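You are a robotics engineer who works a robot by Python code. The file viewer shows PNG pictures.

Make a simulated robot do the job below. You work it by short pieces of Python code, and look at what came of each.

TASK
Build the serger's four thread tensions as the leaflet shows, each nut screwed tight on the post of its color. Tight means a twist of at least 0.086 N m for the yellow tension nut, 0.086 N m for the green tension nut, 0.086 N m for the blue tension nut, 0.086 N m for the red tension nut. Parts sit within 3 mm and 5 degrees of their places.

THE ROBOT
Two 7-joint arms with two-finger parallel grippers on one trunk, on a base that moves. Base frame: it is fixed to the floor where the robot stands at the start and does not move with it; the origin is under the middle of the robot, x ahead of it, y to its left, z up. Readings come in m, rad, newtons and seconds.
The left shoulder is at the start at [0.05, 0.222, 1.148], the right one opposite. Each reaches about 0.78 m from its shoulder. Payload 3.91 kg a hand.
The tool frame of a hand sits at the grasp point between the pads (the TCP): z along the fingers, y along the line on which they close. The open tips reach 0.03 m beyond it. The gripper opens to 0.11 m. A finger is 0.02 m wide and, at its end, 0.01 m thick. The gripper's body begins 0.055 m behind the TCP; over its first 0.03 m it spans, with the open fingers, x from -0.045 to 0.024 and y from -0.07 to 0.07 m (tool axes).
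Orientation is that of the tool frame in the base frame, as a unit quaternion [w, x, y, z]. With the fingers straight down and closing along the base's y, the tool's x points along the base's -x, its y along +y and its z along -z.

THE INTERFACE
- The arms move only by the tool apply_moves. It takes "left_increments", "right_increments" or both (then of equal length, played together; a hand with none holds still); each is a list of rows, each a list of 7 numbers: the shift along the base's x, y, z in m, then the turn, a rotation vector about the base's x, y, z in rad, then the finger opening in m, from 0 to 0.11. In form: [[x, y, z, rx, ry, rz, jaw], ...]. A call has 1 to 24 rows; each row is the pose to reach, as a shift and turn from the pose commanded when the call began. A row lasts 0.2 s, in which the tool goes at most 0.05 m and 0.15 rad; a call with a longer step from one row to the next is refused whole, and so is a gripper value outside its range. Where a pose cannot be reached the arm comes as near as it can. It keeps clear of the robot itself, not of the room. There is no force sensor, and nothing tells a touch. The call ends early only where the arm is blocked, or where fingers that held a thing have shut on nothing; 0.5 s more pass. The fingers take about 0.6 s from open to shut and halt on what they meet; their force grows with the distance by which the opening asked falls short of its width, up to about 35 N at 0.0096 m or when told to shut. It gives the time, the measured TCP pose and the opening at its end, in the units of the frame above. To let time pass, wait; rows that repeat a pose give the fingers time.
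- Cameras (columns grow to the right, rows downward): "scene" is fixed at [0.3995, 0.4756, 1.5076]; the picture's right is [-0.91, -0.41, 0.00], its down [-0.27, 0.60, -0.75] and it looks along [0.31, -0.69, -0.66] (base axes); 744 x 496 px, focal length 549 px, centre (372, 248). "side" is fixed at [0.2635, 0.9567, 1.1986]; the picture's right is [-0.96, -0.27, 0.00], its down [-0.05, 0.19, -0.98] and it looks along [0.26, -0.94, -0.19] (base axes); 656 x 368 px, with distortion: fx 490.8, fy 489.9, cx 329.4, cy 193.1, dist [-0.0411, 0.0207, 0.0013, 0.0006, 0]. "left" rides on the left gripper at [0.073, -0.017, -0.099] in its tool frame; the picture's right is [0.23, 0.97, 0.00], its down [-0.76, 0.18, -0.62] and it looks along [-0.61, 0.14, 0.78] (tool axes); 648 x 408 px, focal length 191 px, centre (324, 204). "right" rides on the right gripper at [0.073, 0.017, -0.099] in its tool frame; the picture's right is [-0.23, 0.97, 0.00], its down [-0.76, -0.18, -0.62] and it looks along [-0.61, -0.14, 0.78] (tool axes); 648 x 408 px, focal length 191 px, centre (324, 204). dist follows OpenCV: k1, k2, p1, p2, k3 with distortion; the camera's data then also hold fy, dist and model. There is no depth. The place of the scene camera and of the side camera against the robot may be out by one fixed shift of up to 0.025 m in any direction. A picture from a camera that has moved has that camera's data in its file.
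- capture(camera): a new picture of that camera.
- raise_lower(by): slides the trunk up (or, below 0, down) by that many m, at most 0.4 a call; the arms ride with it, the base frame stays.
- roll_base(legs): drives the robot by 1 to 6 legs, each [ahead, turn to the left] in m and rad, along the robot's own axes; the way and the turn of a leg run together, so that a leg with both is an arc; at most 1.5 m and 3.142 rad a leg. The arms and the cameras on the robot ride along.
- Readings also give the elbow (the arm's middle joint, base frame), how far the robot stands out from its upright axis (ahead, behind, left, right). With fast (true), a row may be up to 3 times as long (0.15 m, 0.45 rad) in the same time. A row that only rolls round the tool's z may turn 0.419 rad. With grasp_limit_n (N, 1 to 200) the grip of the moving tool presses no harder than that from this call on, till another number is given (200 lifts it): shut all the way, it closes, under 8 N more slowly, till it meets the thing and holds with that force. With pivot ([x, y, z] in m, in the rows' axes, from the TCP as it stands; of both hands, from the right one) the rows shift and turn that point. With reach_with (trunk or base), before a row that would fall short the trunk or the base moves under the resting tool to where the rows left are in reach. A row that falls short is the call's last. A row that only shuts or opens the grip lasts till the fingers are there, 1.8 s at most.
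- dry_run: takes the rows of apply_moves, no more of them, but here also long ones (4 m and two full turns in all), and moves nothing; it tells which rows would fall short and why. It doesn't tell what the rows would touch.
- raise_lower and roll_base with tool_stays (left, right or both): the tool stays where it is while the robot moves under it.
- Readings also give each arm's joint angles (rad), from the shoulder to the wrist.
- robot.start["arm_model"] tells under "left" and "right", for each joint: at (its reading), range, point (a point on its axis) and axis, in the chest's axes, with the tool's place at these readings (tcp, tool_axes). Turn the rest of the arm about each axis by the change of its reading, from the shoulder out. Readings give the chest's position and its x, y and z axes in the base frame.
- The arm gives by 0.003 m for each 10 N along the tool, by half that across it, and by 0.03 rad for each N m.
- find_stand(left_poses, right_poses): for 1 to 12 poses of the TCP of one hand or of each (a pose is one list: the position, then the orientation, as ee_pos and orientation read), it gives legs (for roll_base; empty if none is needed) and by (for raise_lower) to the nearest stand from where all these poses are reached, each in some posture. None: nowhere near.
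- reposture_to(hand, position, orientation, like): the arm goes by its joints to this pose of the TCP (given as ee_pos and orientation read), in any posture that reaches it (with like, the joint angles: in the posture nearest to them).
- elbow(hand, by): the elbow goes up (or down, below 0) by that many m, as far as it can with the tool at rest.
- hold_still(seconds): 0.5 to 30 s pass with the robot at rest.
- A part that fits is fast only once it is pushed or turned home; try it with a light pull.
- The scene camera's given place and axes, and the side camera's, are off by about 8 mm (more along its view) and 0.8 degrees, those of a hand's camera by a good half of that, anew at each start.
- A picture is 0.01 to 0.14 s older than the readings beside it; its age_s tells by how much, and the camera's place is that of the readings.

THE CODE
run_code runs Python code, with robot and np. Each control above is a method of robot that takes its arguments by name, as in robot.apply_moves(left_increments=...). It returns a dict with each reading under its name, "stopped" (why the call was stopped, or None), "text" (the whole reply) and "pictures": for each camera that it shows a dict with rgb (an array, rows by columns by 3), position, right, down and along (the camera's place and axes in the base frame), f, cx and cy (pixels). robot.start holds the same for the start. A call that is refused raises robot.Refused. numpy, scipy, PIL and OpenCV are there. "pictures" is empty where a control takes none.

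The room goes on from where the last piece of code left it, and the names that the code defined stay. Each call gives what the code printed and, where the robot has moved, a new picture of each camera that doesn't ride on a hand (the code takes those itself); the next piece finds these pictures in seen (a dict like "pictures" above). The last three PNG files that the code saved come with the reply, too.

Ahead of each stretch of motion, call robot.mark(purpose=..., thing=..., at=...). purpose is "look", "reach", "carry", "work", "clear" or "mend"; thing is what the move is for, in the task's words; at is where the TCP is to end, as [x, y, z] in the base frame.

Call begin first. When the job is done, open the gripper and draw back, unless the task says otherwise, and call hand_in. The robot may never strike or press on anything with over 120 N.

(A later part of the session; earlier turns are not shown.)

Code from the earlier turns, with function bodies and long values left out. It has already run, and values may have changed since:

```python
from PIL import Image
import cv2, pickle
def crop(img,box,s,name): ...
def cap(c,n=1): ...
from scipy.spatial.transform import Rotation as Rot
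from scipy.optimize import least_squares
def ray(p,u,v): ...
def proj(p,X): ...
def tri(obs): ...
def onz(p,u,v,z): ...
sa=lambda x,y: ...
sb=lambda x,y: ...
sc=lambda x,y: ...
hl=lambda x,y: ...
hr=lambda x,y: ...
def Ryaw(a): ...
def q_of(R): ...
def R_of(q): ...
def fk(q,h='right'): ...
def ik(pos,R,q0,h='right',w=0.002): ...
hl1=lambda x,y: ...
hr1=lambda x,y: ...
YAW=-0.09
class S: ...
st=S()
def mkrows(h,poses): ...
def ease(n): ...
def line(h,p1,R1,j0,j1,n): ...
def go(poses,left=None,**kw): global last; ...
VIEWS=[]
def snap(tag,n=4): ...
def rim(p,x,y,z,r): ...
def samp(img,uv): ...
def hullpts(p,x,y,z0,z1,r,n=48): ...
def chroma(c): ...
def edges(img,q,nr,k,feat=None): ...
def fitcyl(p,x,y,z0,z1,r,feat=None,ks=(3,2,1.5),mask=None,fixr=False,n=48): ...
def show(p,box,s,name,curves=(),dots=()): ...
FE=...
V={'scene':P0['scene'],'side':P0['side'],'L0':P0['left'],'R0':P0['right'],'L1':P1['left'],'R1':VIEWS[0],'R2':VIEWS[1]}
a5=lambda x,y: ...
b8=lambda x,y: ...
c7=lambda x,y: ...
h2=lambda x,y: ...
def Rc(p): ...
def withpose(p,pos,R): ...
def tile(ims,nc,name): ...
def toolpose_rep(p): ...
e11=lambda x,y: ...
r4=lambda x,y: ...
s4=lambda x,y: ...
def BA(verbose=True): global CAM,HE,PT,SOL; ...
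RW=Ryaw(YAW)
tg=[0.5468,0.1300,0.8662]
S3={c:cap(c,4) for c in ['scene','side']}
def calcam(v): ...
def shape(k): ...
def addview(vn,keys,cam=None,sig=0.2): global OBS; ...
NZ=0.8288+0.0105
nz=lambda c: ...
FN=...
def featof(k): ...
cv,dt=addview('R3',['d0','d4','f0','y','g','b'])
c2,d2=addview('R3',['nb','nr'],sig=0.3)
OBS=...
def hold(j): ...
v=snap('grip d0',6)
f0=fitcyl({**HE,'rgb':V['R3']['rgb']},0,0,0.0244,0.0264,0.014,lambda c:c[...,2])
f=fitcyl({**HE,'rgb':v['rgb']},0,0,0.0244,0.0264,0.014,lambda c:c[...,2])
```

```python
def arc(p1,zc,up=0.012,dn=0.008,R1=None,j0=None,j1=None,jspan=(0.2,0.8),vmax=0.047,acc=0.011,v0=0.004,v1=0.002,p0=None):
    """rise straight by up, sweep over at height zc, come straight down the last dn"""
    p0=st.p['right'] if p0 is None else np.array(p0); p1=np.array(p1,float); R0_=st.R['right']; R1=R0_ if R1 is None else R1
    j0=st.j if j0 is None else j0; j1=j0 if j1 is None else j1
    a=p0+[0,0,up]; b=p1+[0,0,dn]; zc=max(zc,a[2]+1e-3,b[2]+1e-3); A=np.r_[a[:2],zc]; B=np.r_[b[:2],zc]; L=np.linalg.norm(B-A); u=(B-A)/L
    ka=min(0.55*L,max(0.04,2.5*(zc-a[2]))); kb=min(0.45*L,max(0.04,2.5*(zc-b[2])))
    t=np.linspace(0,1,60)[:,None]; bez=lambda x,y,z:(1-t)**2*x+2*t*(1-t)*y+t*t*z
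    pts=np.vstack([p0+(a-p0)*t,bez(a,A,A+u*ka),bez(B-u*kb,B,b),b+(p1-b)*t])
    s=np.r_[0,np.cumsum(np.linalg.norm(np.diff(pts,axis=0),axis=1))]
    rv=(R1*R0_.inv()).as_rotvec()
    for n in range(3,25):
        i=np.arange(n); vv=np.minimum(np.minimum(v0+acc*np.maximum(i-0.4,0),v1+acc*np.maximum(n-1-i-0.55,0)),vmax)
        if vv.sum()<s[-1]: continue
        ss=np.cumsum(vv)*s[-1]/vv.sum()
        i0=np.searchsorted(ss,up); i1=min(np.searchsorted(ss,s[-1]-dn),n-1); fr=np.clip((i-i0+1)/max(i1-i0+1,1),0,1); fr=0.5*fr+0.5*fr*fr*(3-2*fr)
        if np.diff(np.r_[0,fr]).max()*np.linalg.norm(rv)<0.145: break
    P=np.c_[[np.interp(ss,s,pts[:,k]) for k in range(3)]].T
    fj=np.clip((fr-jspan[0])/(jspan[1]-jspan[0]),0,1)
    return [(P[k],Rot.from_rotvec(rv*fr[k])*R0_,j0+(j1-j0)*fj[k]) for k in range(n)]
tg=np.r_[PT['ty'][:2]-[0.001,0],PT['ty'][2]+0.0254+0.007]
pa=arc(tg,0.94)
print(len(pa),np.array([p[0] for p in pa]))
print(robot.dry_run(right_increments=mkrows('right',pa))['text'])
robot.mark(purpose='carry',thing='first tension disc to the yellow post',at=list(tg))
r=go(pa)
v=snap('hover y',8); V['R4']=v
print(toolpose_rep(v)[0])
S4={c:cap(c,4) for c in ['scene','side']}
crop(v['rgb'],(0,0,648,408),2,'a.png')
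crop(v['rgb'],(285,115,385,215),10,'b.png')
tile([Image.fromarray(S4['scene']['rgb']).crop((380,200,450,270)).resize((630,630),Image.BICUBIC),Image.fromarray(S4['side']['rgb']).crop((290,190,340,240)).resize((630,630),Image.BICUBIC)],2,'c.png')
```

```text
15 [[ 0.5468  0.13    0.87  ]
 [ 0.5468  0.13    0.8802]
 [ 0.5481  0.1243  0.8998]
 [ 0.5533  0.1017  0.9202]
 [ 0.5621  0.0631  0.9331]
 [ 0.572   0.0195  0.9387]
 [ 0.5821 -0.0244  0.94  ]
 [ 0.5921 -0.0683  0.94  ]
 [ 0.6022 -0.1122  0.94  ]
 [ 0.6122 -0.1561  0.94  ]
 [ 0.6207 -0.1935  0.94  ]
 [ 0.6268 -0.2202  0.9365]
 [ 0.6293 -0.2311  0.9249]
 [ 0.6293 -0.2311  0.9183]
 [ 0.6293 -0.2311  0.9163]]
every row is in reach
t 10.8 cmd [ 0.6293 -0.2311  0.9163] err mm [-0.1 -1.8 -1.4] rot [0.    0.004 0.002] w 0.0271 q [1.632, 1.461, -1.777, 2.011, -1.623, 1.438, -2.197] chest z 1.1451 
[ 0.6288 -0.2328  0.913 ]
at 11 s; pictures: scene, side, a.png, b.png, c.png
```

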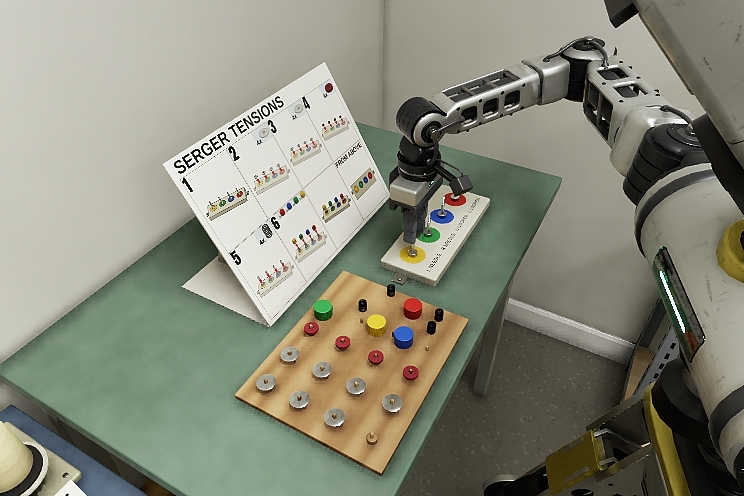

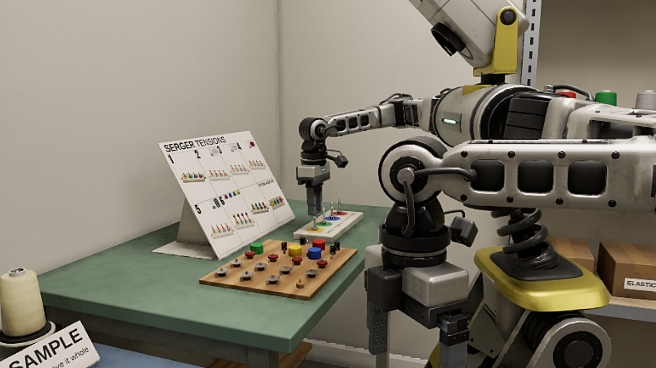

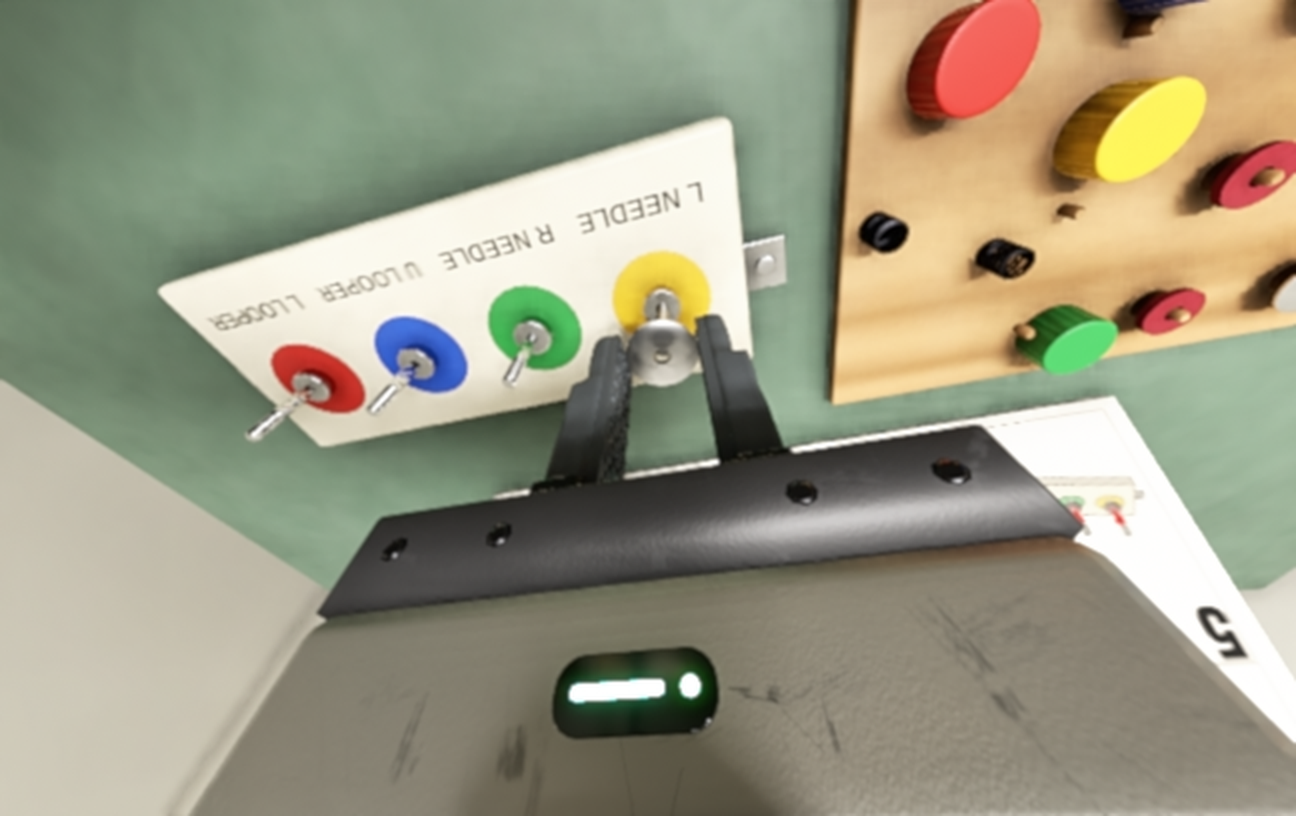

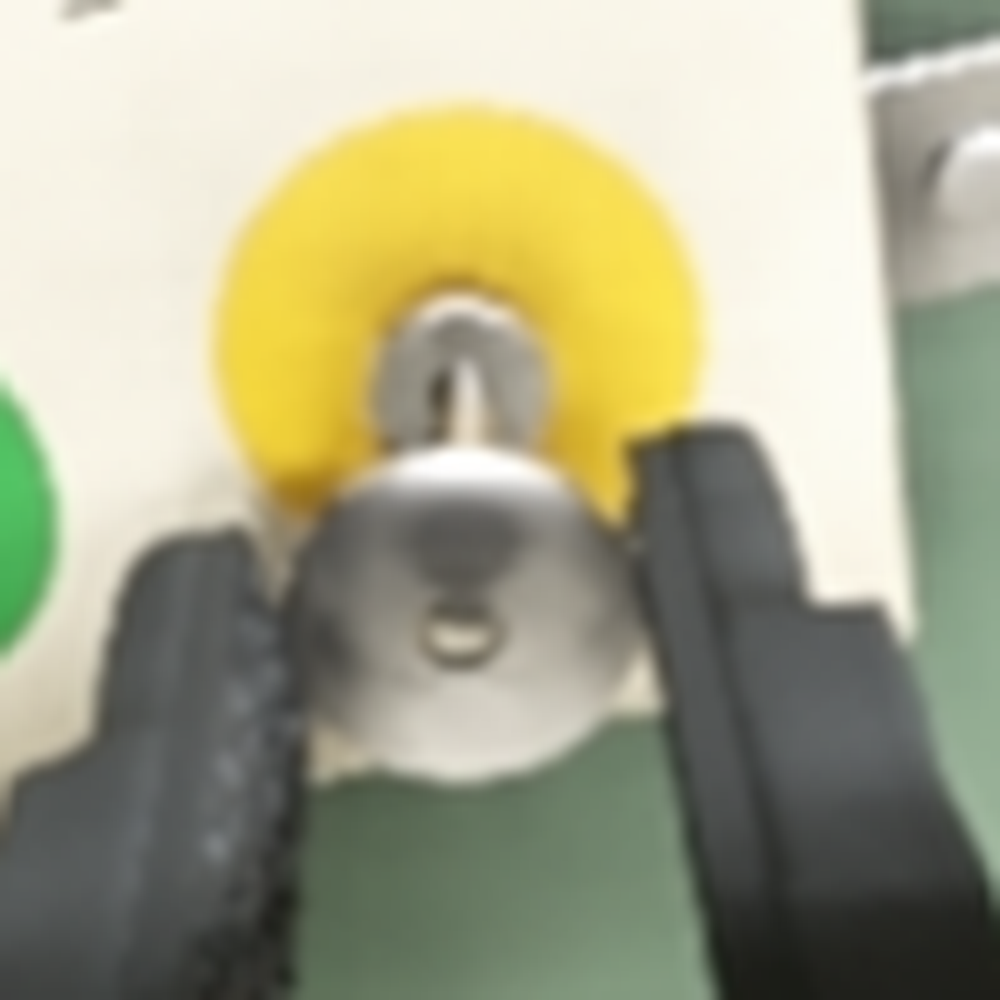

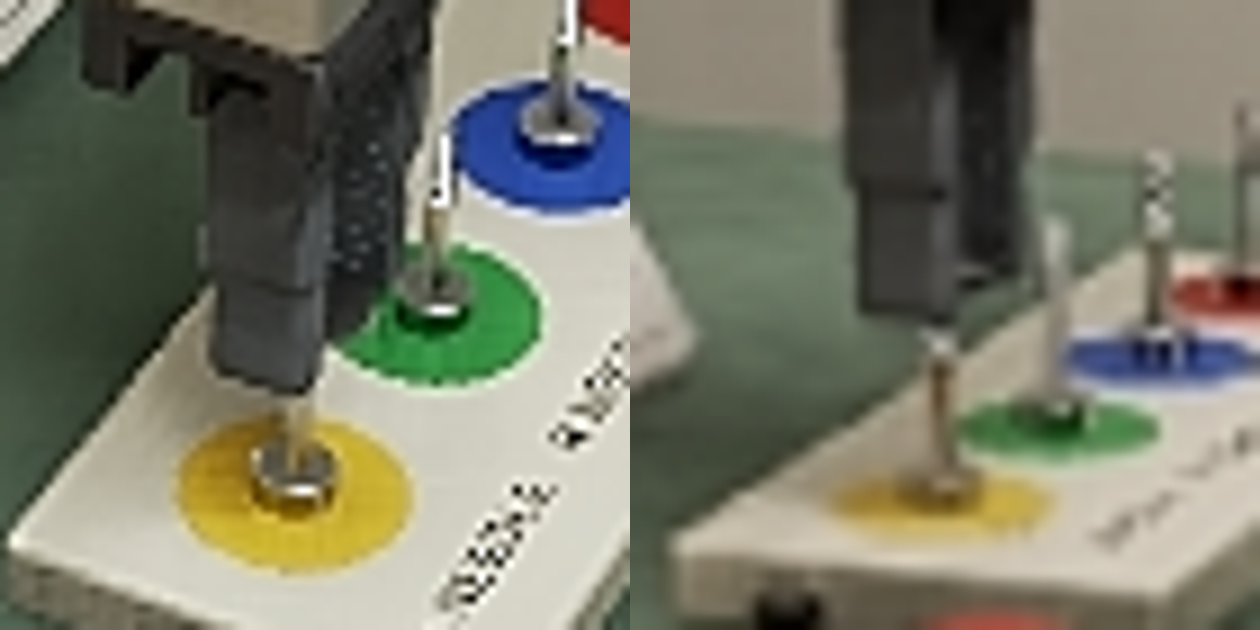

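```python
import itertools
def occl(c,w,held=None,posts=True,extra=(),dil=2.5):
    m=np.zeros((408*2,648*2),np.uint8)
    def fill(uv): cv2.fillConvexPoly(m,cv2.convexHull(np.round(np.clip(uv,-3000,3000)*2).astype(np.int32)),1)
    cv2.fillPoly(m,[np.array([(160,307),(190,259),(490,212),(545,262),(648,380),(648,408),(95,408)])*2],1)
    for s in(-1,1):
        for hx,t,z0,z1 in[(0.0105,0.012,0.005,0.03),(0.012,0.02,-0.05,0.007)]:
            fill(proj(HE,np.array(list(itertools.product([-hx,hx],[s*w/2,s*(w/2+t)],[z0,z1])))))
    if held: fill(np.vstack([rim(HE,0,0,held[0],held[2]),rim(HE,0,0,held[1],held[2])]))
    cy=list(extra)
    if posts: cy+=[(*PT[k],PT['t'+k][2],0.0025) for k in 'ygbr']
    for x,y,z0,z1,r in cy:
        if (np.array([x,y,z1])-c['position'])@c['along']>0.04: fill(np.vstack([rim(c,x,y,z0,r),rim(c,x,y,z1,r)]))
    k=int(dil*4)|1; m=cv2.dilate(m,cv2.getStructuringElement(cv2.MORPH_ELLIPSE,(k,k)))
    return lambda q,nr:1.0-m[np.clip((q[:,1]*2).astype(int),0,815),np.clip((q[:,0]*2).astype(int),0,1295)]
def addview(vn,keys,cam=None,sig=0.2,mask=None):
    global OBS
    c=cam or (CAM[vn] if vn in CAM else calcam(V[vn])); OBS=[o for o in OBS if not(o[0]==vn and o[1] in keys)]; cv=[];dt=[]
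    for k in keys:
        f=fitcyl(c,*PT[k][:2],*shape(k),featof(k),ks=(2.5,1.5,1.5),mask=mask,n=72); OBS.append((vn,k,f['uv'],sig)); cv.append(f['q']);dt.append(f['e'])
        print(vn,k,np.round((f['X']-PT[k])[:2]*1000,2),round(f['r']*1000,2),round(f['rms'],2))
    return cv,dt
def shape(k):
    if len(k)==1: return PT[k][2],PT[k][2],0.023
    z=PT[k][2]
    return {'d':(z-0.00075,z+0.00075,0.014),'f':(z-0.0015,z+0.0015,0.011),'n':(z-0.009,z+0.009,0.014)}[k[0]]
c=calcam(V['R4']); mk=occl(c,0.0275,(0.0245,0.0265,0.014))
cv,dt=addview('R4',list('ygbr'),mask=mk,sig=0.1); c2,d2=addview('R4',['ng','ny','f3'],sig=0.5)
show(V['R4'],(110,110,380,230),5,'a.png',cv,dt+[proj(c,PT['t'+k]) for k in 'ygbr']);show(V['R4'],(410,0,648,210),5,'b.png',c2,d2)
OBS=[o for o in OBS if not(o[0]=='R3' and o[1] in ['y','g','b','ty','tg','f0'])]+[(a,b,c_,max(d,0.7)) for a,b,c_,d in OBS if a=='R3' and b in ['y','g','b','ty','tg','f0']]
OBS+=[('R4','c4',np.array(h2(833,405)),0.5)]
BA()
```

```text
R4 y [-1.4  -0.92] 23.27 0.07
R4 g [-1.23 -1.18] 23.2 0.08
R4 b [-1.08 -1.38] 23.17 0.08
R4 r [-0.89 -1.48] 23.09 0.1
R4 ng [-1.44 -2.31] 13.93 0.42
R4 ny [-1.25 -2.73] 14.74 0.5
R4 f3 [-1.26 -1.23] 10.53 0.42
rms 0.5877344781340299
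L0 [-0.0002  0.      0.      0.0004  0.0001 -0.0009] +- [0.5 0.5 0.6 1.3 1.3 1.3]
L1 [ 0.0002  0.     -0.0002  0.     -0.0003  0.0007] +- [0.5 0.5 0.6 1.3 1.3 1.3]
R0 [-0.     -0.0001  0.0001  0.0003  0.0001 -0.0004] +- [0.5 0.5 0.5 1.1 1.2 1.1]
R1 [-0.0003  0.0002  0.0003 -0.0002  0.0006 -0.0016] +- [0.5 0.4 0.4 1.  1.2 0.9]
R2 [ 0.0003 -0.0005 -0.0006  0.0007 -0.0001  0.0016] +- [0.4 0.4 0.4 1.  1.3 0.9]
R3 [-0.0004 -0.0001  0.0001 -0.0022 -0.0003 -0.0001] +- [0.4 0.4 0.4 1.3 1.4 1. ]
R4 [ 0.0005  0.0004  0.0002  0.0007 -0.0003 -0.0001] +- [0.5 0.5 0.4 1.1 1.4 1. ]
scene [-0.0108  0.0047 -0.0115 -0.0053 -0.0033 -0.0021] +- [1.8 1.1 2.3 1.8 2.5 1.7]
side [-0.0046  0.0064 -0.0112  0.0033 -0.0023 -0.0035] +- [3.1 3.8 3.1 1.9 3.9 2.1]
heR [-0.0035  0.0017 -0.0021  0.0017 -0.0119  0.0024] +- [0.3 0.4 0.9 1.7 1.4 1.5]
heL [-0.001  -0.002   0.0066 -0.0064  0.0027  0.0078] +- [0.9 1.3 1.4 2.4 2.2 1.9]
c1 [0.7546 0.1455] +- [1.1 0.8]
c2 [0.5178 0.1651] +- [0.6 0.5]
c3 [ 0.4931 -0.1317] +- [0.7 0.7]
c4 [ 0.7298 -0.1526] +- [1.  0.7]
d0 [0.5479 0.1293] +- [0.6 0.4]
d1 [0.6056 0.1243] +- [0.6 0.4]
d2 [0.6629 0.1193] +- [0.7 0.5]
d3 [0.7207 0.1144] +- [0.8 0.5]
d4 [0.5428 0.072 ] +- [0.6 0.4]
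d5 [0.6006 0.0668] +- [0.6 0.4]
d6 [0.6581 0.0617] +- [0.7 0.4]
d7 [0.7157 0.0566] +- [0.8 0.5]
f0 [0.5379 0.0139] +- [0.6 0.4]
f1 [0.5958 0.0088] +- [0.6 0.4]
f2 [0.6532 0.0039] +- [0.7 0.5]
f3 [ 0.711 -0.001] +- [0.7 0.5]
nb [ 0.5722 -0.0441] +- [0.6 0.5]
ng [ 0.7131 -0.0437] +- [0.8 0.5]
nr [ 0.581  -0.1067] +- [0.6 0.6]
ny [ 0.6208 -0.0495] +- [0.6 0.5]
zd [0.8395] +- [1.]
zf [0.8407] +- [1.]
zc [0.8283] +- [1.]
zn [0.8394] +- [1.]
zs [0.845] +- [50.]
post [ 0.6295 -0.2315 -0.0055 -0.0656  0.8383  0.8841] +- [0.7 0.6 0.1 0.2 1.  1. ]
fing [0.0094 0.0299 0.0011] +- [0.1 0.5 0.3]
L0 rms px 0.29 [] 
L1 rms px 0.1 [] 
R0 rms px 0.43 [('c3', [-0.2, 1.3])] [ 0.387  -0.1156  1.123 ]
R1 rms px 0.19 [] [0.58   0.0313 1.1236]
R2 rms px 0.13 [] [0.5473 0.128  0.9347]
R3 rms px 0.47 [('tg', [-1.3, 1.4])] [0.5473 0.1291 0.8648]
R4 rms px 0.11 [] [ 0.6293 -0.2323  0.9132]
scene rms px 0.22 [] 
side rms px 0.23 [] 
[[-0.0, 0.3], [0.4, 0.0], [-0.1, -0.1], [-0.0, -0.0], [-0.1, -0.2], [0.2, -0.1], [-0.1, 0.1]]
cam in tool [ 0.0735  0.0136 -0.1017]
at 11 s; pictures: a.png, b.png
```

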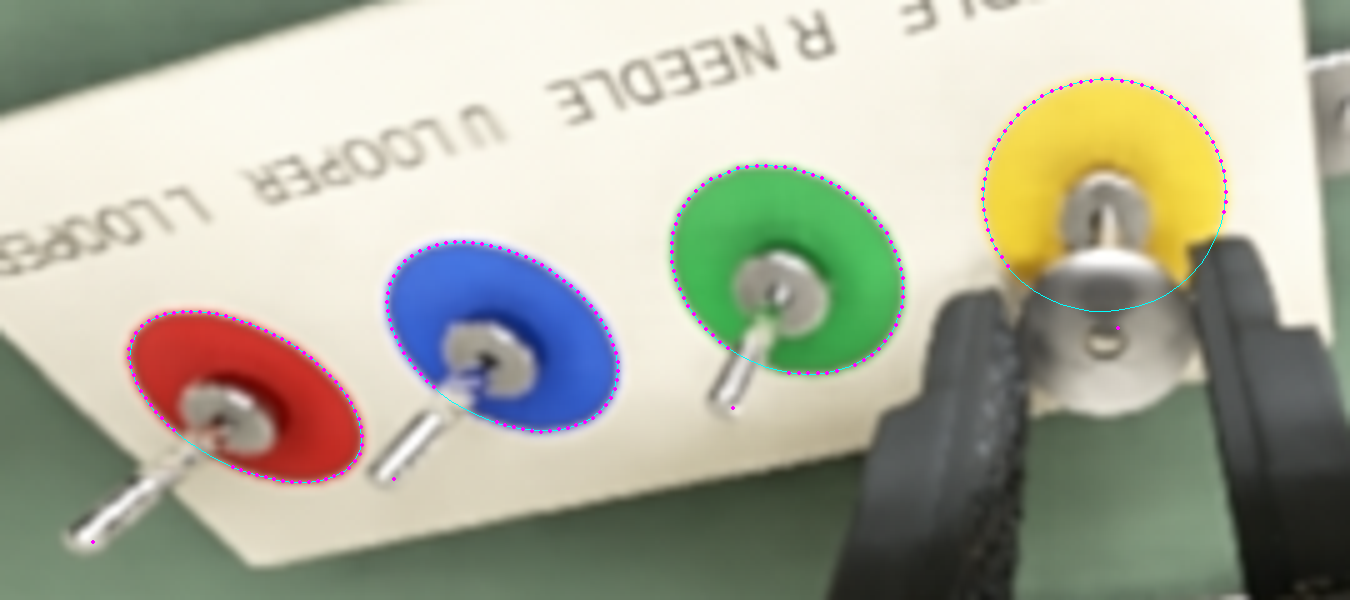

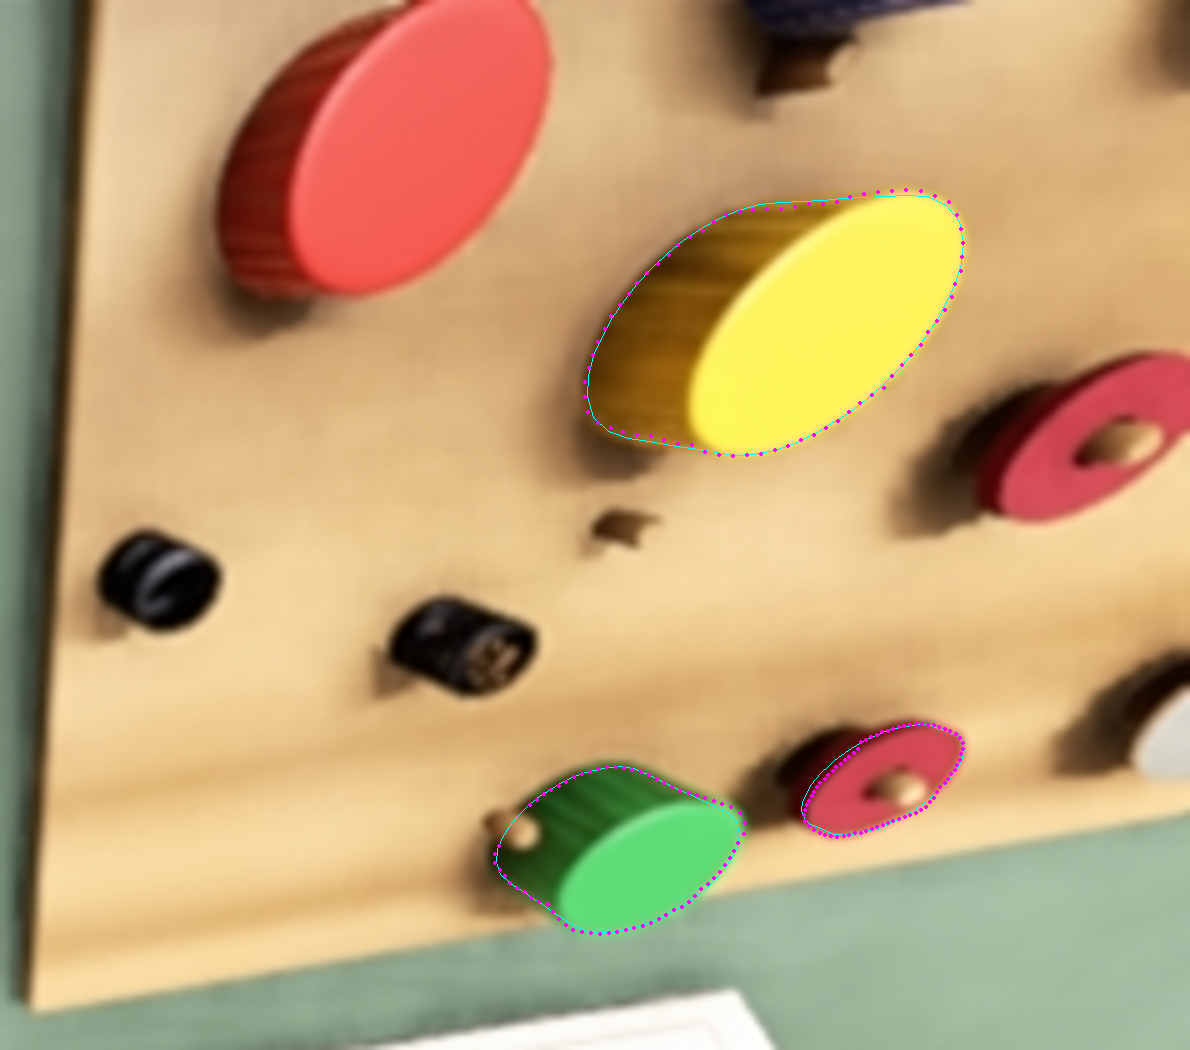

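```python
c=CAM['R4']
print('disc in tool at pick',CAM['R3']['Rt'].inv().apply(PT['d0']-CAM['R3']['tt']))
zh=0.0253
gv=[x for x in VIEWS if x['tag']=='grip d0'][0]
f=fitcyl({**HE,'rgb':gv['rgb']},0,0,zh-0.00075,zh+0.00075,0.014,lambda c:c[...,2]); print(f['X'],f['r'],f['rms'])
f2=fitcyl({**HE,'rgb':V['R4']['rgb']},*f['X'][:2],zh-0.00075,zh+0.00075,0.014,None,ks=(1.5,1.2)); print(f2['X'],f2['r'],f2['rms'])
for ff in (f,f2): print('disc world',c['tt']+c['Rt'].apply(ff['X']),'post',PT['ty'],(PT['ty']-c['tt']-c['Rt'].apply(ff['X']))*1000)
cv=[hullpts(c,*PT[k][:2],PT[k][2]+0.006,PT['t'+k][2],0.0025)[0] for k in 'ygbr']+[rim(c,*PT[k][:2],PT[k][2]+0.006,0.009) for k in 'ygbr']+[f['q'],rim(HE,*f['X'],0.003)]
show(c,(110,110,380,230),5,'a.png',cv)
show(c,(235,120,365,205),11,'b.png',cv)
show(c,(115,140,295,225),8,'c.png')
```

```text
disc in tool at pick [-0.0007  0.0002  0.0253]
[-0.0005  0.0001  0.0253] 0.014104421546382197 0.2007878361150371
[-0.0004  0.      0.0253] 0.014065433649826757 0.3974393255321727
disc world [ 0.6296 -0.2323  0.8879] post [ 0.6295 -0.2315  0.8841] [-0.1605  0.7288 -3.759 ]
disc world [ 0.6295 -0.2323  0.8879] post [ 0.6295 -0.2315  0.8841] [-0.0837  0.7821 -3.7594]
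at 11 s; pictures: a.png, b.png, c.png
```

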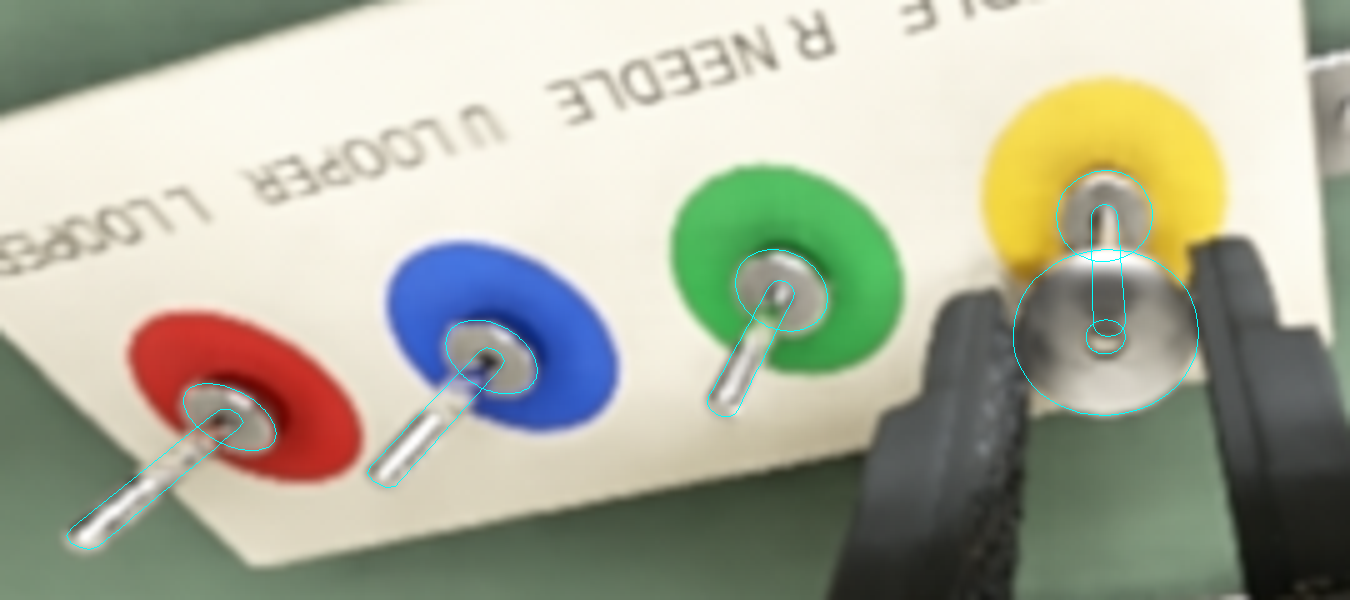

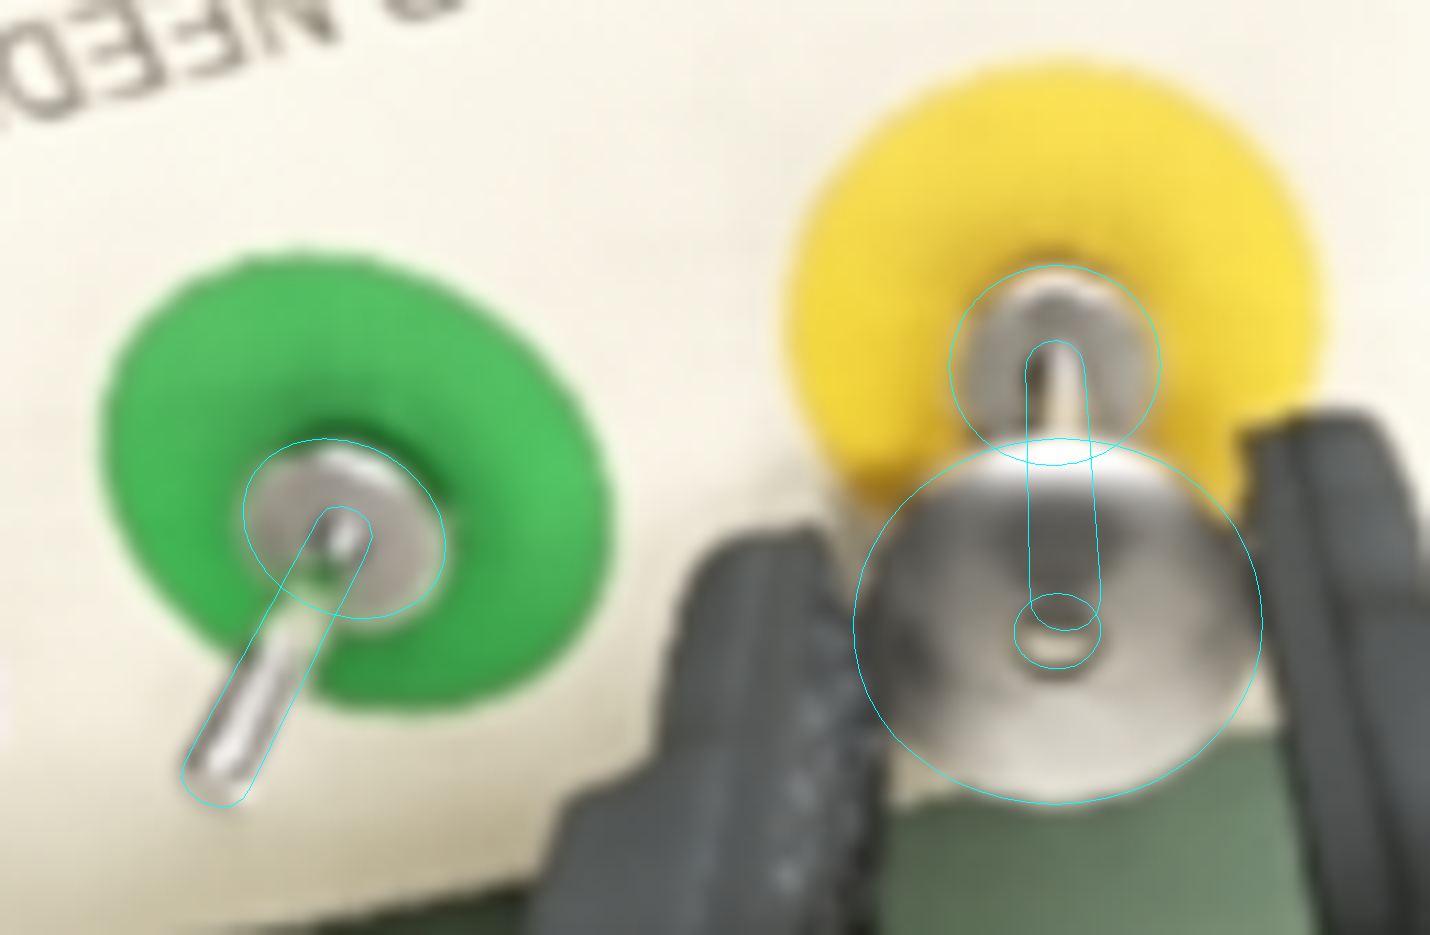

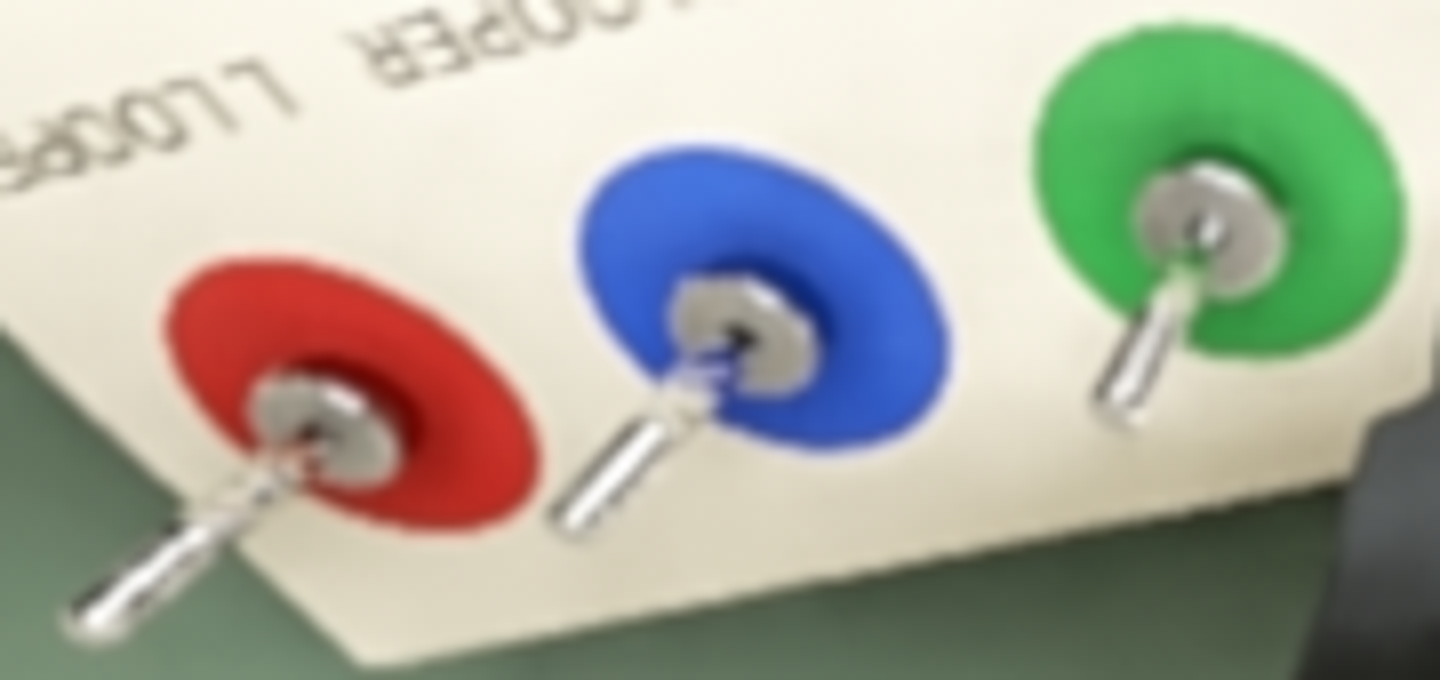

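```python
def locate(v,w=None,held=None,extra=(),keys='ygbr',verbose=True):
    """camera pose from the coloured rings, with the reading as a prior"""
    c0=calcam(v); R0_=Rc(c0); tt0=c0['tt']
    def mk(x):
        dR=Rot.from_rotvec(x[3:6]); c=withpose(v,tt0+x[:3]+dR.apply(c0['position']-tt0),dR*R0_); c['tt']=tt0+x[:3]; c['Rt']=dR*c0['Rt']; return c
    x=np.zeros(6); mask=occl(c0,v['w'] if w is None else w,held,extra=extra)
    for kk in (3,1.5):
        c=mk(x); E=[]
        for k in keys:
            if (PT[k]-c['position'])@c['along']<0.05: continue
            q,nr=hullpts(c,*PT[k],PT[k][2],RR,72); e,wt=edges(v['rgb'],q,nr,kk,FE[k]); wt=wt*mask(q,nr)
            if (wt>0).sum()<8: continue
            wt=np.clip(wt/np.median(wt[wt>0]),0,1); E.append((k,e[wt>0.3],nr[wt>0.3],wt[wt>0.3]))
        def f(x):
            c=mk(x)
            return np.concatenate([wt*((e*nr).sum(1)-(nr@rim(c,*PT[k],RR).T).max(1))/0.25 for k,e,nr,wt in E]+[x[:3]/0.0008,x[3:]/0.0015])
        s=least_squares(f,x,x_scale=1e-3,loss='soft_l1'); x=s.x
    c=mk(x); c['E']=[e[1] for e in E]; sd=np.sqrt(np.diag(np.linalg.inv(s.jac.T@s.jac)))
    if verbose: print('locate tcp',c['tt'],'vs cmd',np.round((c['tt']-v['cp'])*1000,2),'vs reading',np.round(x*1000,1),'sd',np.round(sd[:3]*1000,2),'rms',round(np.sqrt(np.mean(s.fun[:-6]**2))*0.25,2),len(s.fun))
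    return c
RR=0.0232
c=locate(V['R4'],held=(0.0245,0.0265,0.014))
p=st.p['right']+[-0.0001,0.00075,0]
rows=[(p-[0,0,d],RW,0.0) for d in (0.0005,0.002,0.005,0.010)]
robot.mark(purpose='carry',thing='first tension disc onto the yellow post',at=[0.6295,-0.2315,0.871])
r=go(rows)
v=snap('on y',6); c=locate(v,held=(0.0245,0.0265,0.014))
f2=fitcyl({**HE,'rgb':v['rgb']},*f['X'][:2],zh-0.00075,zh+0.00075,0.014,None,ks=(1.5,1.2)); print(f2['X'],f2['r'],f2['rms'])
print((PT['ty']-c['tt']-c['Rt'].apply(f2['X']))*1000)
show(c,(285,115,385,215),10,'a.png',[f['q'],rim(c,*PT['ty'],0.0025)])
```

```text
locate tcp [ 0.6294 -0.2322  0.9126] vs cmd [ 0.09 -1.09 -3.72] vs reading [ 0.6  0.6 -0.4 -2.3 -2.4 -1.8] sd [0.17 0.06 0.18] rms 0.08 248
t 12.0 cmd [ 0.6292 -0.2304  0.9063] err mm [-0.1 -2.4 -1. ] rot [0.    0.004 0.002] w 0.0271 q [1.611, 1.452, -1.787, 2.005, -1.637, 1.412, -2.194] chest z 1.1451 
locate tcp [ 0.6299 -0.2311  0.9037] vs cmd [ 0.68 -0.68 -2.6 ] vs reading [-0.1  0.2 -0.8 -3.2 -0.8 -1.8] sd [0.11 0.05 0.19] rms 0.08 239
[-0.0008  0.      0.0253] 0.01441457054429491 0.5707046275101603
[-1.1846 -0.4068  5.7143]
at 12 s; pictures: scene, side, a.png
```

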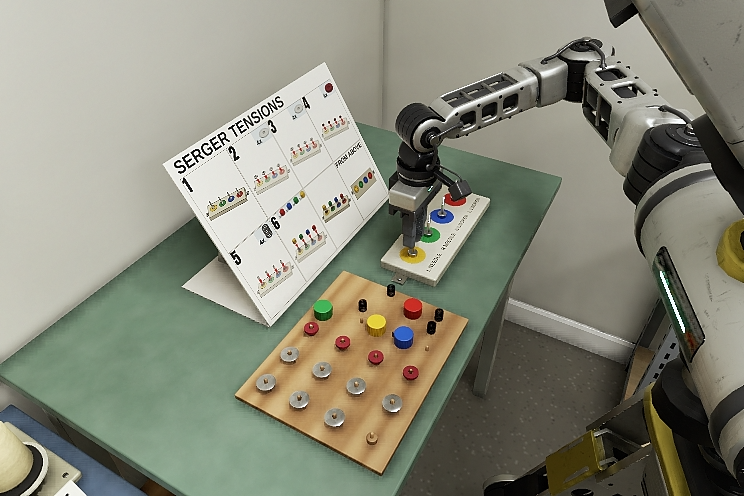

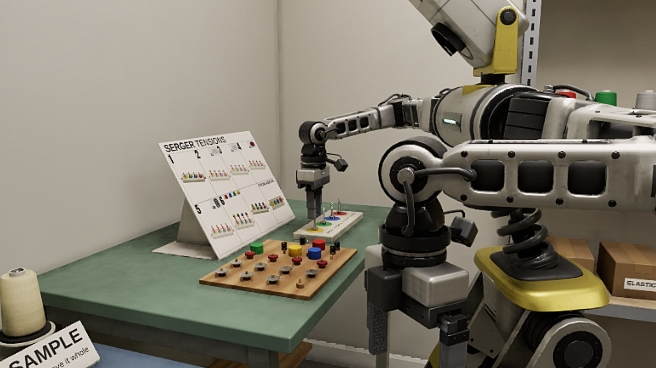

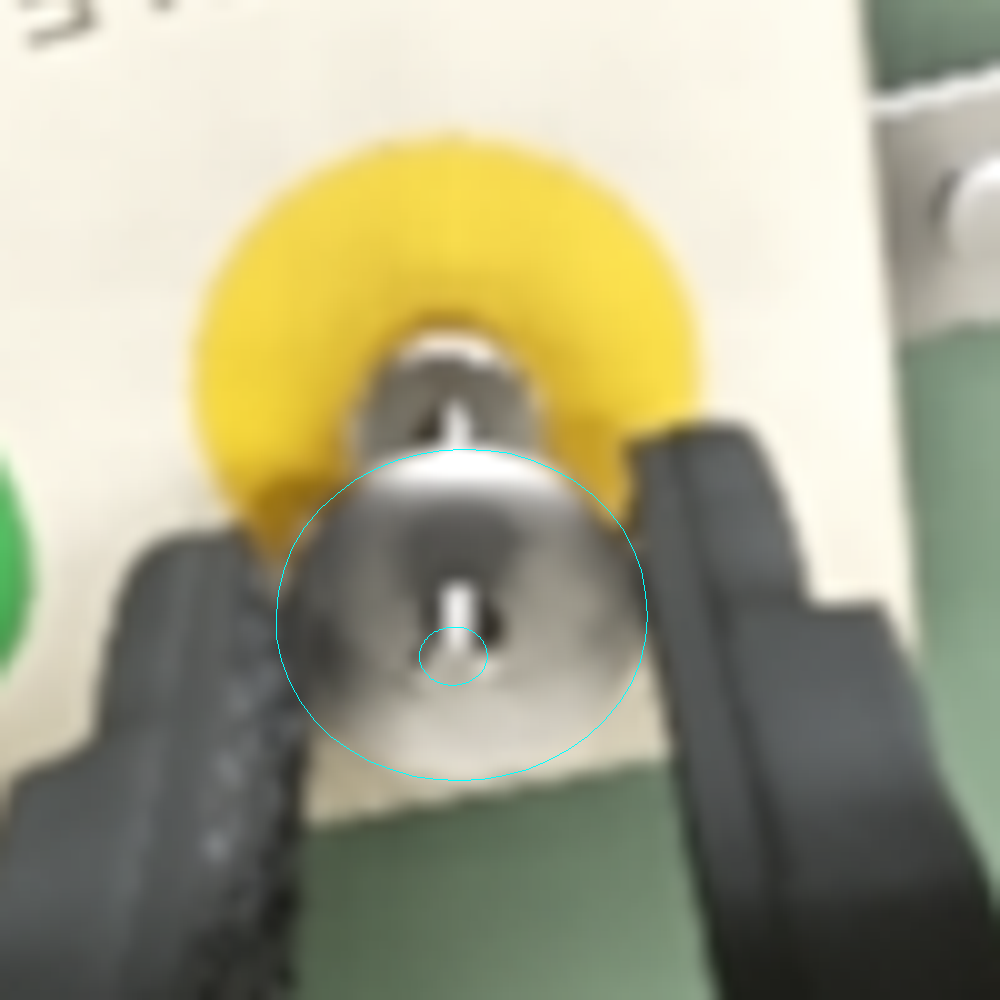

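```python
V['R5']=v
tg=st.p['right']+[-0.0005,-0.0003,-0.033]
r=go(line('right',tg,RW,0,0,4))
v=snap('seat y',4); c=locate(v,held=(0.0245,0.0265,0.014))
im1=Image.fromarray(v['rgb']).crop((285,125,385,225)).resize((700,700),Image.BICUBIC)
robot.mark(purpose='clear',thing='first tension disc',at=list(tg))
r=go(hold(0.040))
v=snap('open y',4); c=locate(v,held=(0.0245,0.0265,0.014)); V['R6']=v
im2=Image.fromarray(v['rgb']).crop((285,125,385,225)).resize((700,700),Image.BICUBIC)
tile([im1,im2],2,'a.png')
```

```text
t 13.1 cmd [ 0.6287 -0.2307  0.8733] err mm [ 1.1 -2.   0.6] rot [0.    0.002 0.002] w 0.0271 q [1.541, 1.433, -1.82, 1.983, -1.686, 1.321, -2.187] chest z 1.1453 
locate tcp [ 0.6291 -0.2316  0.8728] vs cmd [ 0.35 -0.98 -0.52] vs reading [ 0.9  1.  -0.4 -3.4  0.5 -3.5] sd [0.08 0.06 0.18] rms 0.11 219
t 13.8 cmd [ 0.6287 -0.2307  0.8733] err mm [ 0.8 -0.8 -1.5] rot [-0.002  0.002  0.002] w 0.0401 q [1.536, 1.431, -1.822, 1.983, -1.689, 1.312, -2.185] chest z 1.1451 
locate tcp [ 0.6292 -0.2315  0.8697] vs cmd [ 0.45 -0.79 -3.63] vs reading [-0.5  1.1 -0.5 -3.  -0.  -3.1] sd [0.08 0.07 0.18] rms 0.11 219
at 14 s; pictures: scene, side, a.png
```

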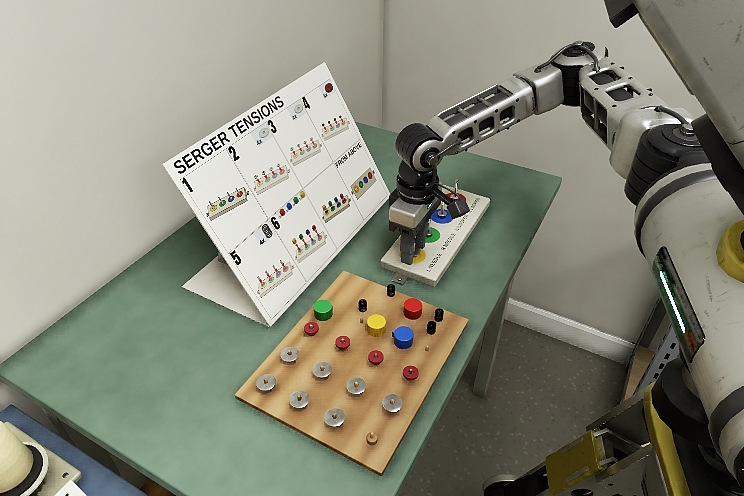

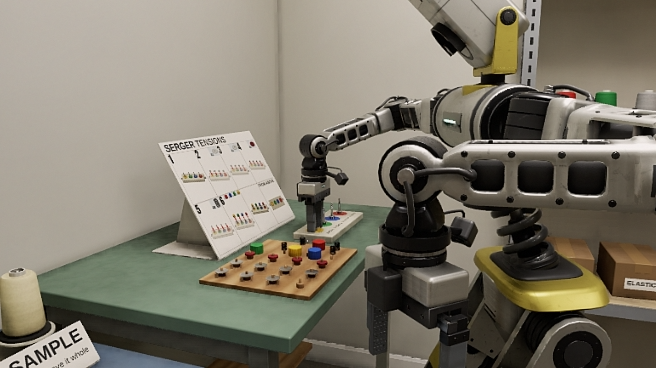

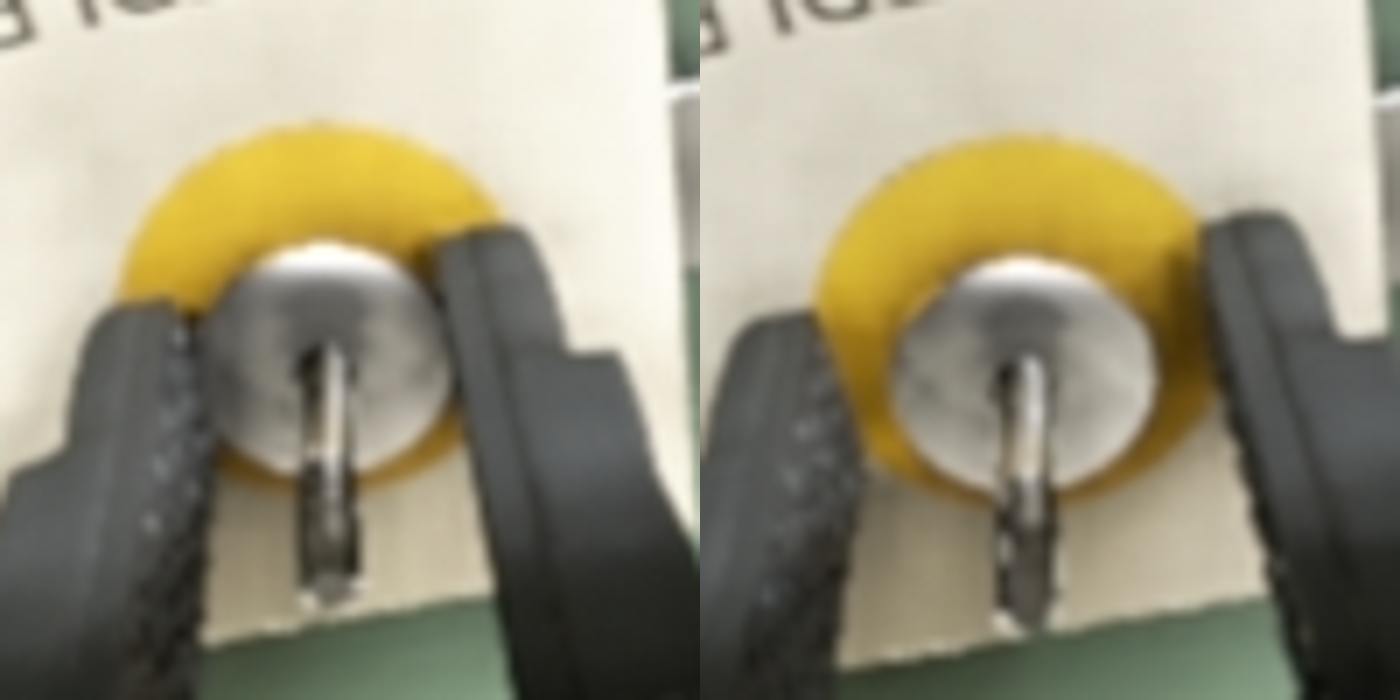

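```python
luma=lambda c:c@[0.299,0.587,0.114]
for vn in ['R4','R6']:
    c=locate(V[vn],held=(0.0245,0.0265,0.014)); mk=occl(c,V[vn]['w'],(0.022,0.0265,0.014))
    for k in 'ygbr':
        a=fitcyl(c,*PT[k][:2],*shape(k),lambda c:-luma(c),mask=mk,n=72); b=fitcyl(c,*PT[k][:2],*shape(k),lambda c:c-luma(c)[...,None],mask=mk,n=72)
        print(vn,k,a['uv']-b['uv'],np.round((a['X']-PT[k])*1000,2),round(a['r']*1000,2),round(b['r']*1000,2),round(a['rms'],2),round(b['rms'],2))
for vn in ['R5','R6']:
    c=calcam(V[vn]); addview(vn,list('ygbr'),mask=occl(c,V[vn]['w'],(0.022,0.0265,0.014)),sig=0.1)
BA()
c=CAM['R6']
for z in (0.845,0.8475):
    f2=fitcyl(c,*PT['y'][:2],z-0.00075,z+0.00075,0.014,lambda c:c[...,2],mask=occl(c,0.04)); print(z,(f2['X']-PT['y'])*1000,f2['r'],f2['rms'])
c=CAM['R4']
for k in 'gbr':
    for z in (0.006,0.008):
        f2=fitcyl(c,*PT[k][:2],PT[k][2]+z,PT[k][2]+z,0.008,lambda c:-FE[k](c)+luma(c),mask=occl(c,0.0275)); print(k,z,(f2['X']-PT[k])*1000,f2['r'],f2['rms'])
```

```text
locate tcp [ 0.6294 -0.2322  0.9126] vs cmd [ 0.09 -1.09 -3.72] vs reading [ 0.6  0.6 -0.4 -2.3 -2.4 -1.8] sd [0.17 0.06 0.18] rms 0.08 248
R4 y [-0.1605  0.029 ] [ 0.01 -0.19  0.  ] 23.52 23.28 0.25 0.05
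R4 g [0.0317 0.0855] [0.06 0.01 0.  ] 23.4 23.05 0.08 0.07
R4 b [0.0166 0.0088] [-0.    0.02  0.  ] 23.3 23.18 0.07 0.07
R4 r [0.0667 0.0279] [0.01 0.01 0.  ] 23.21 23.06 0.1 0.09
locate tcp [ 0.6292 -0.2315  0.8697] vs cmd [ 0.45 -0.79 -3.63] vs reading [-0.5  1.1 -0.5 -3.  -0.  -3.1] sd [0.08 0.07 0.18] rms 0.11 219
R6 y [-0.2363 -0.0544] [ 0.17 -0.29  0.  ] 23.73 23.49 0.23 0.07
R6 g [0.0917 0.1161] [ 0.1  -0.02  0.  ] 23.47 23.09 0.07 0.06
R6 b [ 0.0132 -0.0369] [0.08 0.04 0.  ] 23.39 23.31 0.08 0.08
R6 r [0.0663 0.0205] [0.04 0.04 0.  ] 23.36 23.16 0.11 0.12
R5 y [ 0.41 -0.12] 23.36 0.06
R5 g [ 0.41 -0.32] 23.31 0.09
R5 b [ 0.38 -0.29] 23.22 0.09
R5 r [ 0.42 -0.26] 23.17 0.11
R6 y [ 1.04 -1.25] 23.51 0.07
R6 g [ 0.88 -1.25] 23.27 0.07
R6 b [ 1.06 -1.14] 23.28 0.1
R6 r [ 1.12 -0.88] 23.2 0.1
rms 0.5872832411290145
L0 [-0.0002 -0.      0.0001  0.0003  0.0001 -0.001 ] +- [0.5 0.5 0.6 1.3 1.3 1.3]
L1 [ 0.0002  0.0001 -0.0002  0.0001 -0.0003  0.0008] +- [0.5 0.5 0.6 1.3 1.3 1.3]
R0 [-0.0001 -0.0002  0.0002  0.0003 -0.     -0.0005] +- [0.5 0.5 0.5 1.1 1.2 1.1]
R1 [-0.0002  0.0002  0.0004 -0.0002  0.0005 -0.0014] +- [0.5 0.4 0.4 1.  1.2 0.8]
R2 [ 0.0004 -0.0006 -0.0007  0.0012 -0.0001  0.0018] +- [0.4 0.4 0.4 0.9 1.3 0.8]
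R3 [-0.0003 -0.0002 -0.0001 -0.0017 -0.0003  0.0001] +- [0.4 0.4 0.4 1.2 1.4 1. ]
R4 [ 0.0008  0.      0.0003  0.0008 -0.0006  0.0002] +- [0.4 0.4 0.3 1.  1.4 0.9]
R5 [ 0.0001 -0.0002 -0.0001 -0.0004 -0.      0.    ] +- [0.4 0.4 0.4 1.1 1.4 1. ]
R6 [-0.0005  0.0009  0.0001 -0.0005  0.0004 -0.0006] +- [0.4 0.4 0.4 1.1 1.5 1. ]
scene [-0.011   0.0054 -0.0114 -0.006  -0.0034 -0.0015] +- [1.8 1.1 2.3 1.7 2.4 1.4]
side [-0.0053  0.0073 -0.0115  0.0028 -0.0024 -0.0029] +- [3.  3.8 3.1 1.8 3.9 1.9]
heR [-0.0034  0.0016 -0.0021  0.0012 -0.0125  0.0015] +- [0.2 0.4 0.9 1.6 1.2 1.3]
heL [-0.0008 -0.0021  0.0065 -0.0063  0.0025  0.007 ] +- [0.9 1.3 1.4 2.4 2.1 1.8]
c1 [0.755  0.1456] +- [1.1 0.8]
c2 [0.5179 0.1651] +- [0.6 0.5]
c3 [ 0.4934 -0.1321] +- [0.6 0.7]
c4 [ 0.7304 -0.1529] +- [0.9 0.6]
d0 [0.5481 0.1292] +- [0.6 0.4]
d1 [0.6058 0.1242] +- [0.6 0.4]
d2 [0.6632 0.1193] +- [0.7 0.4]
d3 [0.7211 0.1144] +- [0.8 0.5]
d4 [0.5431 0.0718] +- [0.5 0.4]
d5 [0.6009 0.0667] +- [0.6 0.4]
d6 [0.6584 0.0616] +- [0.6 0.4]
d7 [0.7162 0.0566] +- [0.7 0.4]
f0 [0.5381 0.0137] +- [0.5 0.4]
f1 [0.5961 0.0087] +- [0.5 0.4]
f2 [0.6536 0.0038] +- [0.6 0.4]
f3 [ 0.7114 -0.0012] +- [0.7 0.4]
nb [ 0.5726 -0.0443] +- [0.5 0.4]
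ng [ 0.7136 -0.0439] +- [0.7 0.5]
nr [ 0.5814 -0.107 ] +- [0.6 0.5]
ny [ 0.6212 -0.0498] +- [0.6 0.4]
zd [0.8392] +- [1.]
zf [0.8404] +- [1.]
zc [0.828] +- [1.]
zn [0.8392] +- [0.9]
zs [0.845] +- [50.]
post [ 0.6299 -0.232  -0.0055 -0.0657  0.8382  0.8841] +- [0.6 0.4 0.1 0.2 1.  1. ]
fing [0.0094 0.0299 0.0011] +- [0.1 0.5 0.3]
L0 rms px 0.3 [('c2', [-0.1, 1.3])] 
L1 rms px 0.1 [] 
R0 rms px 0.44 [('c3', [-0.3, 1.3])] [ 0.387  -0.1156  1.1232]
R1 rms px 0.19 [] [0.58   0.0314 1.1237]
R2 rms px 0.13 [] [0.5474 0.128  0.9345]
R3 rms px 0.47 [('tg', [-1.2, 1.4])] [0.5474 0.1291 0.8646]
R4 rms px 0.12 [] [ 0.6297 -0.2327  0.9133]
R5 rms px 0.02 [] [ 0.6301 -0.2315  0.9044]
R6 rms px 0.06 [] [ 0.6291 -0.2317  0.8703]
scene rms px 0.21 [] 
side rms px 0.23 [] 
[[-0.0, 0.3], [0.4, -0.0], [-0.1, -0.0], [-0.0, 0.0], [-0.1, -0.2], [0.2, -0.1], [-0.1, 0.1]]
cam in tool [ 0.0735  0.0138 -0.1017]
0.845 [ 1.3286 -0.4121  6.8087] 0.014421607935104231 0.1602034874327205
0.8475 [-0.1186 -0.0039  9.3087] 0.014132387263013383 0.1608492740517377
g 0.006 [ 0.8482 -0.6021  6.    ] 0.009395368068916787 0.17368757656343176
g 0.008 [0.063  0.3979 8.    ] 0.009285634148813195 0.17367256291598804
b 0.006 [ 0.4392 -0.8941  6.    ] 0.009279995225435994 0.14766586648782765
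b 0.008 [-0.277   0.8773  8.    ] 0.009171582040085604 0.14760984145745254
r 0.006 [ 0.2656 -1.0446  6.    ] 0.00937951148410452 0.13089581956967017
r 0.008 [-0.3844  1.4964  8.    ] 0.009269895489392825 0.13082155050185235
at 14 s; pictures: none, as the robot has not moved
```

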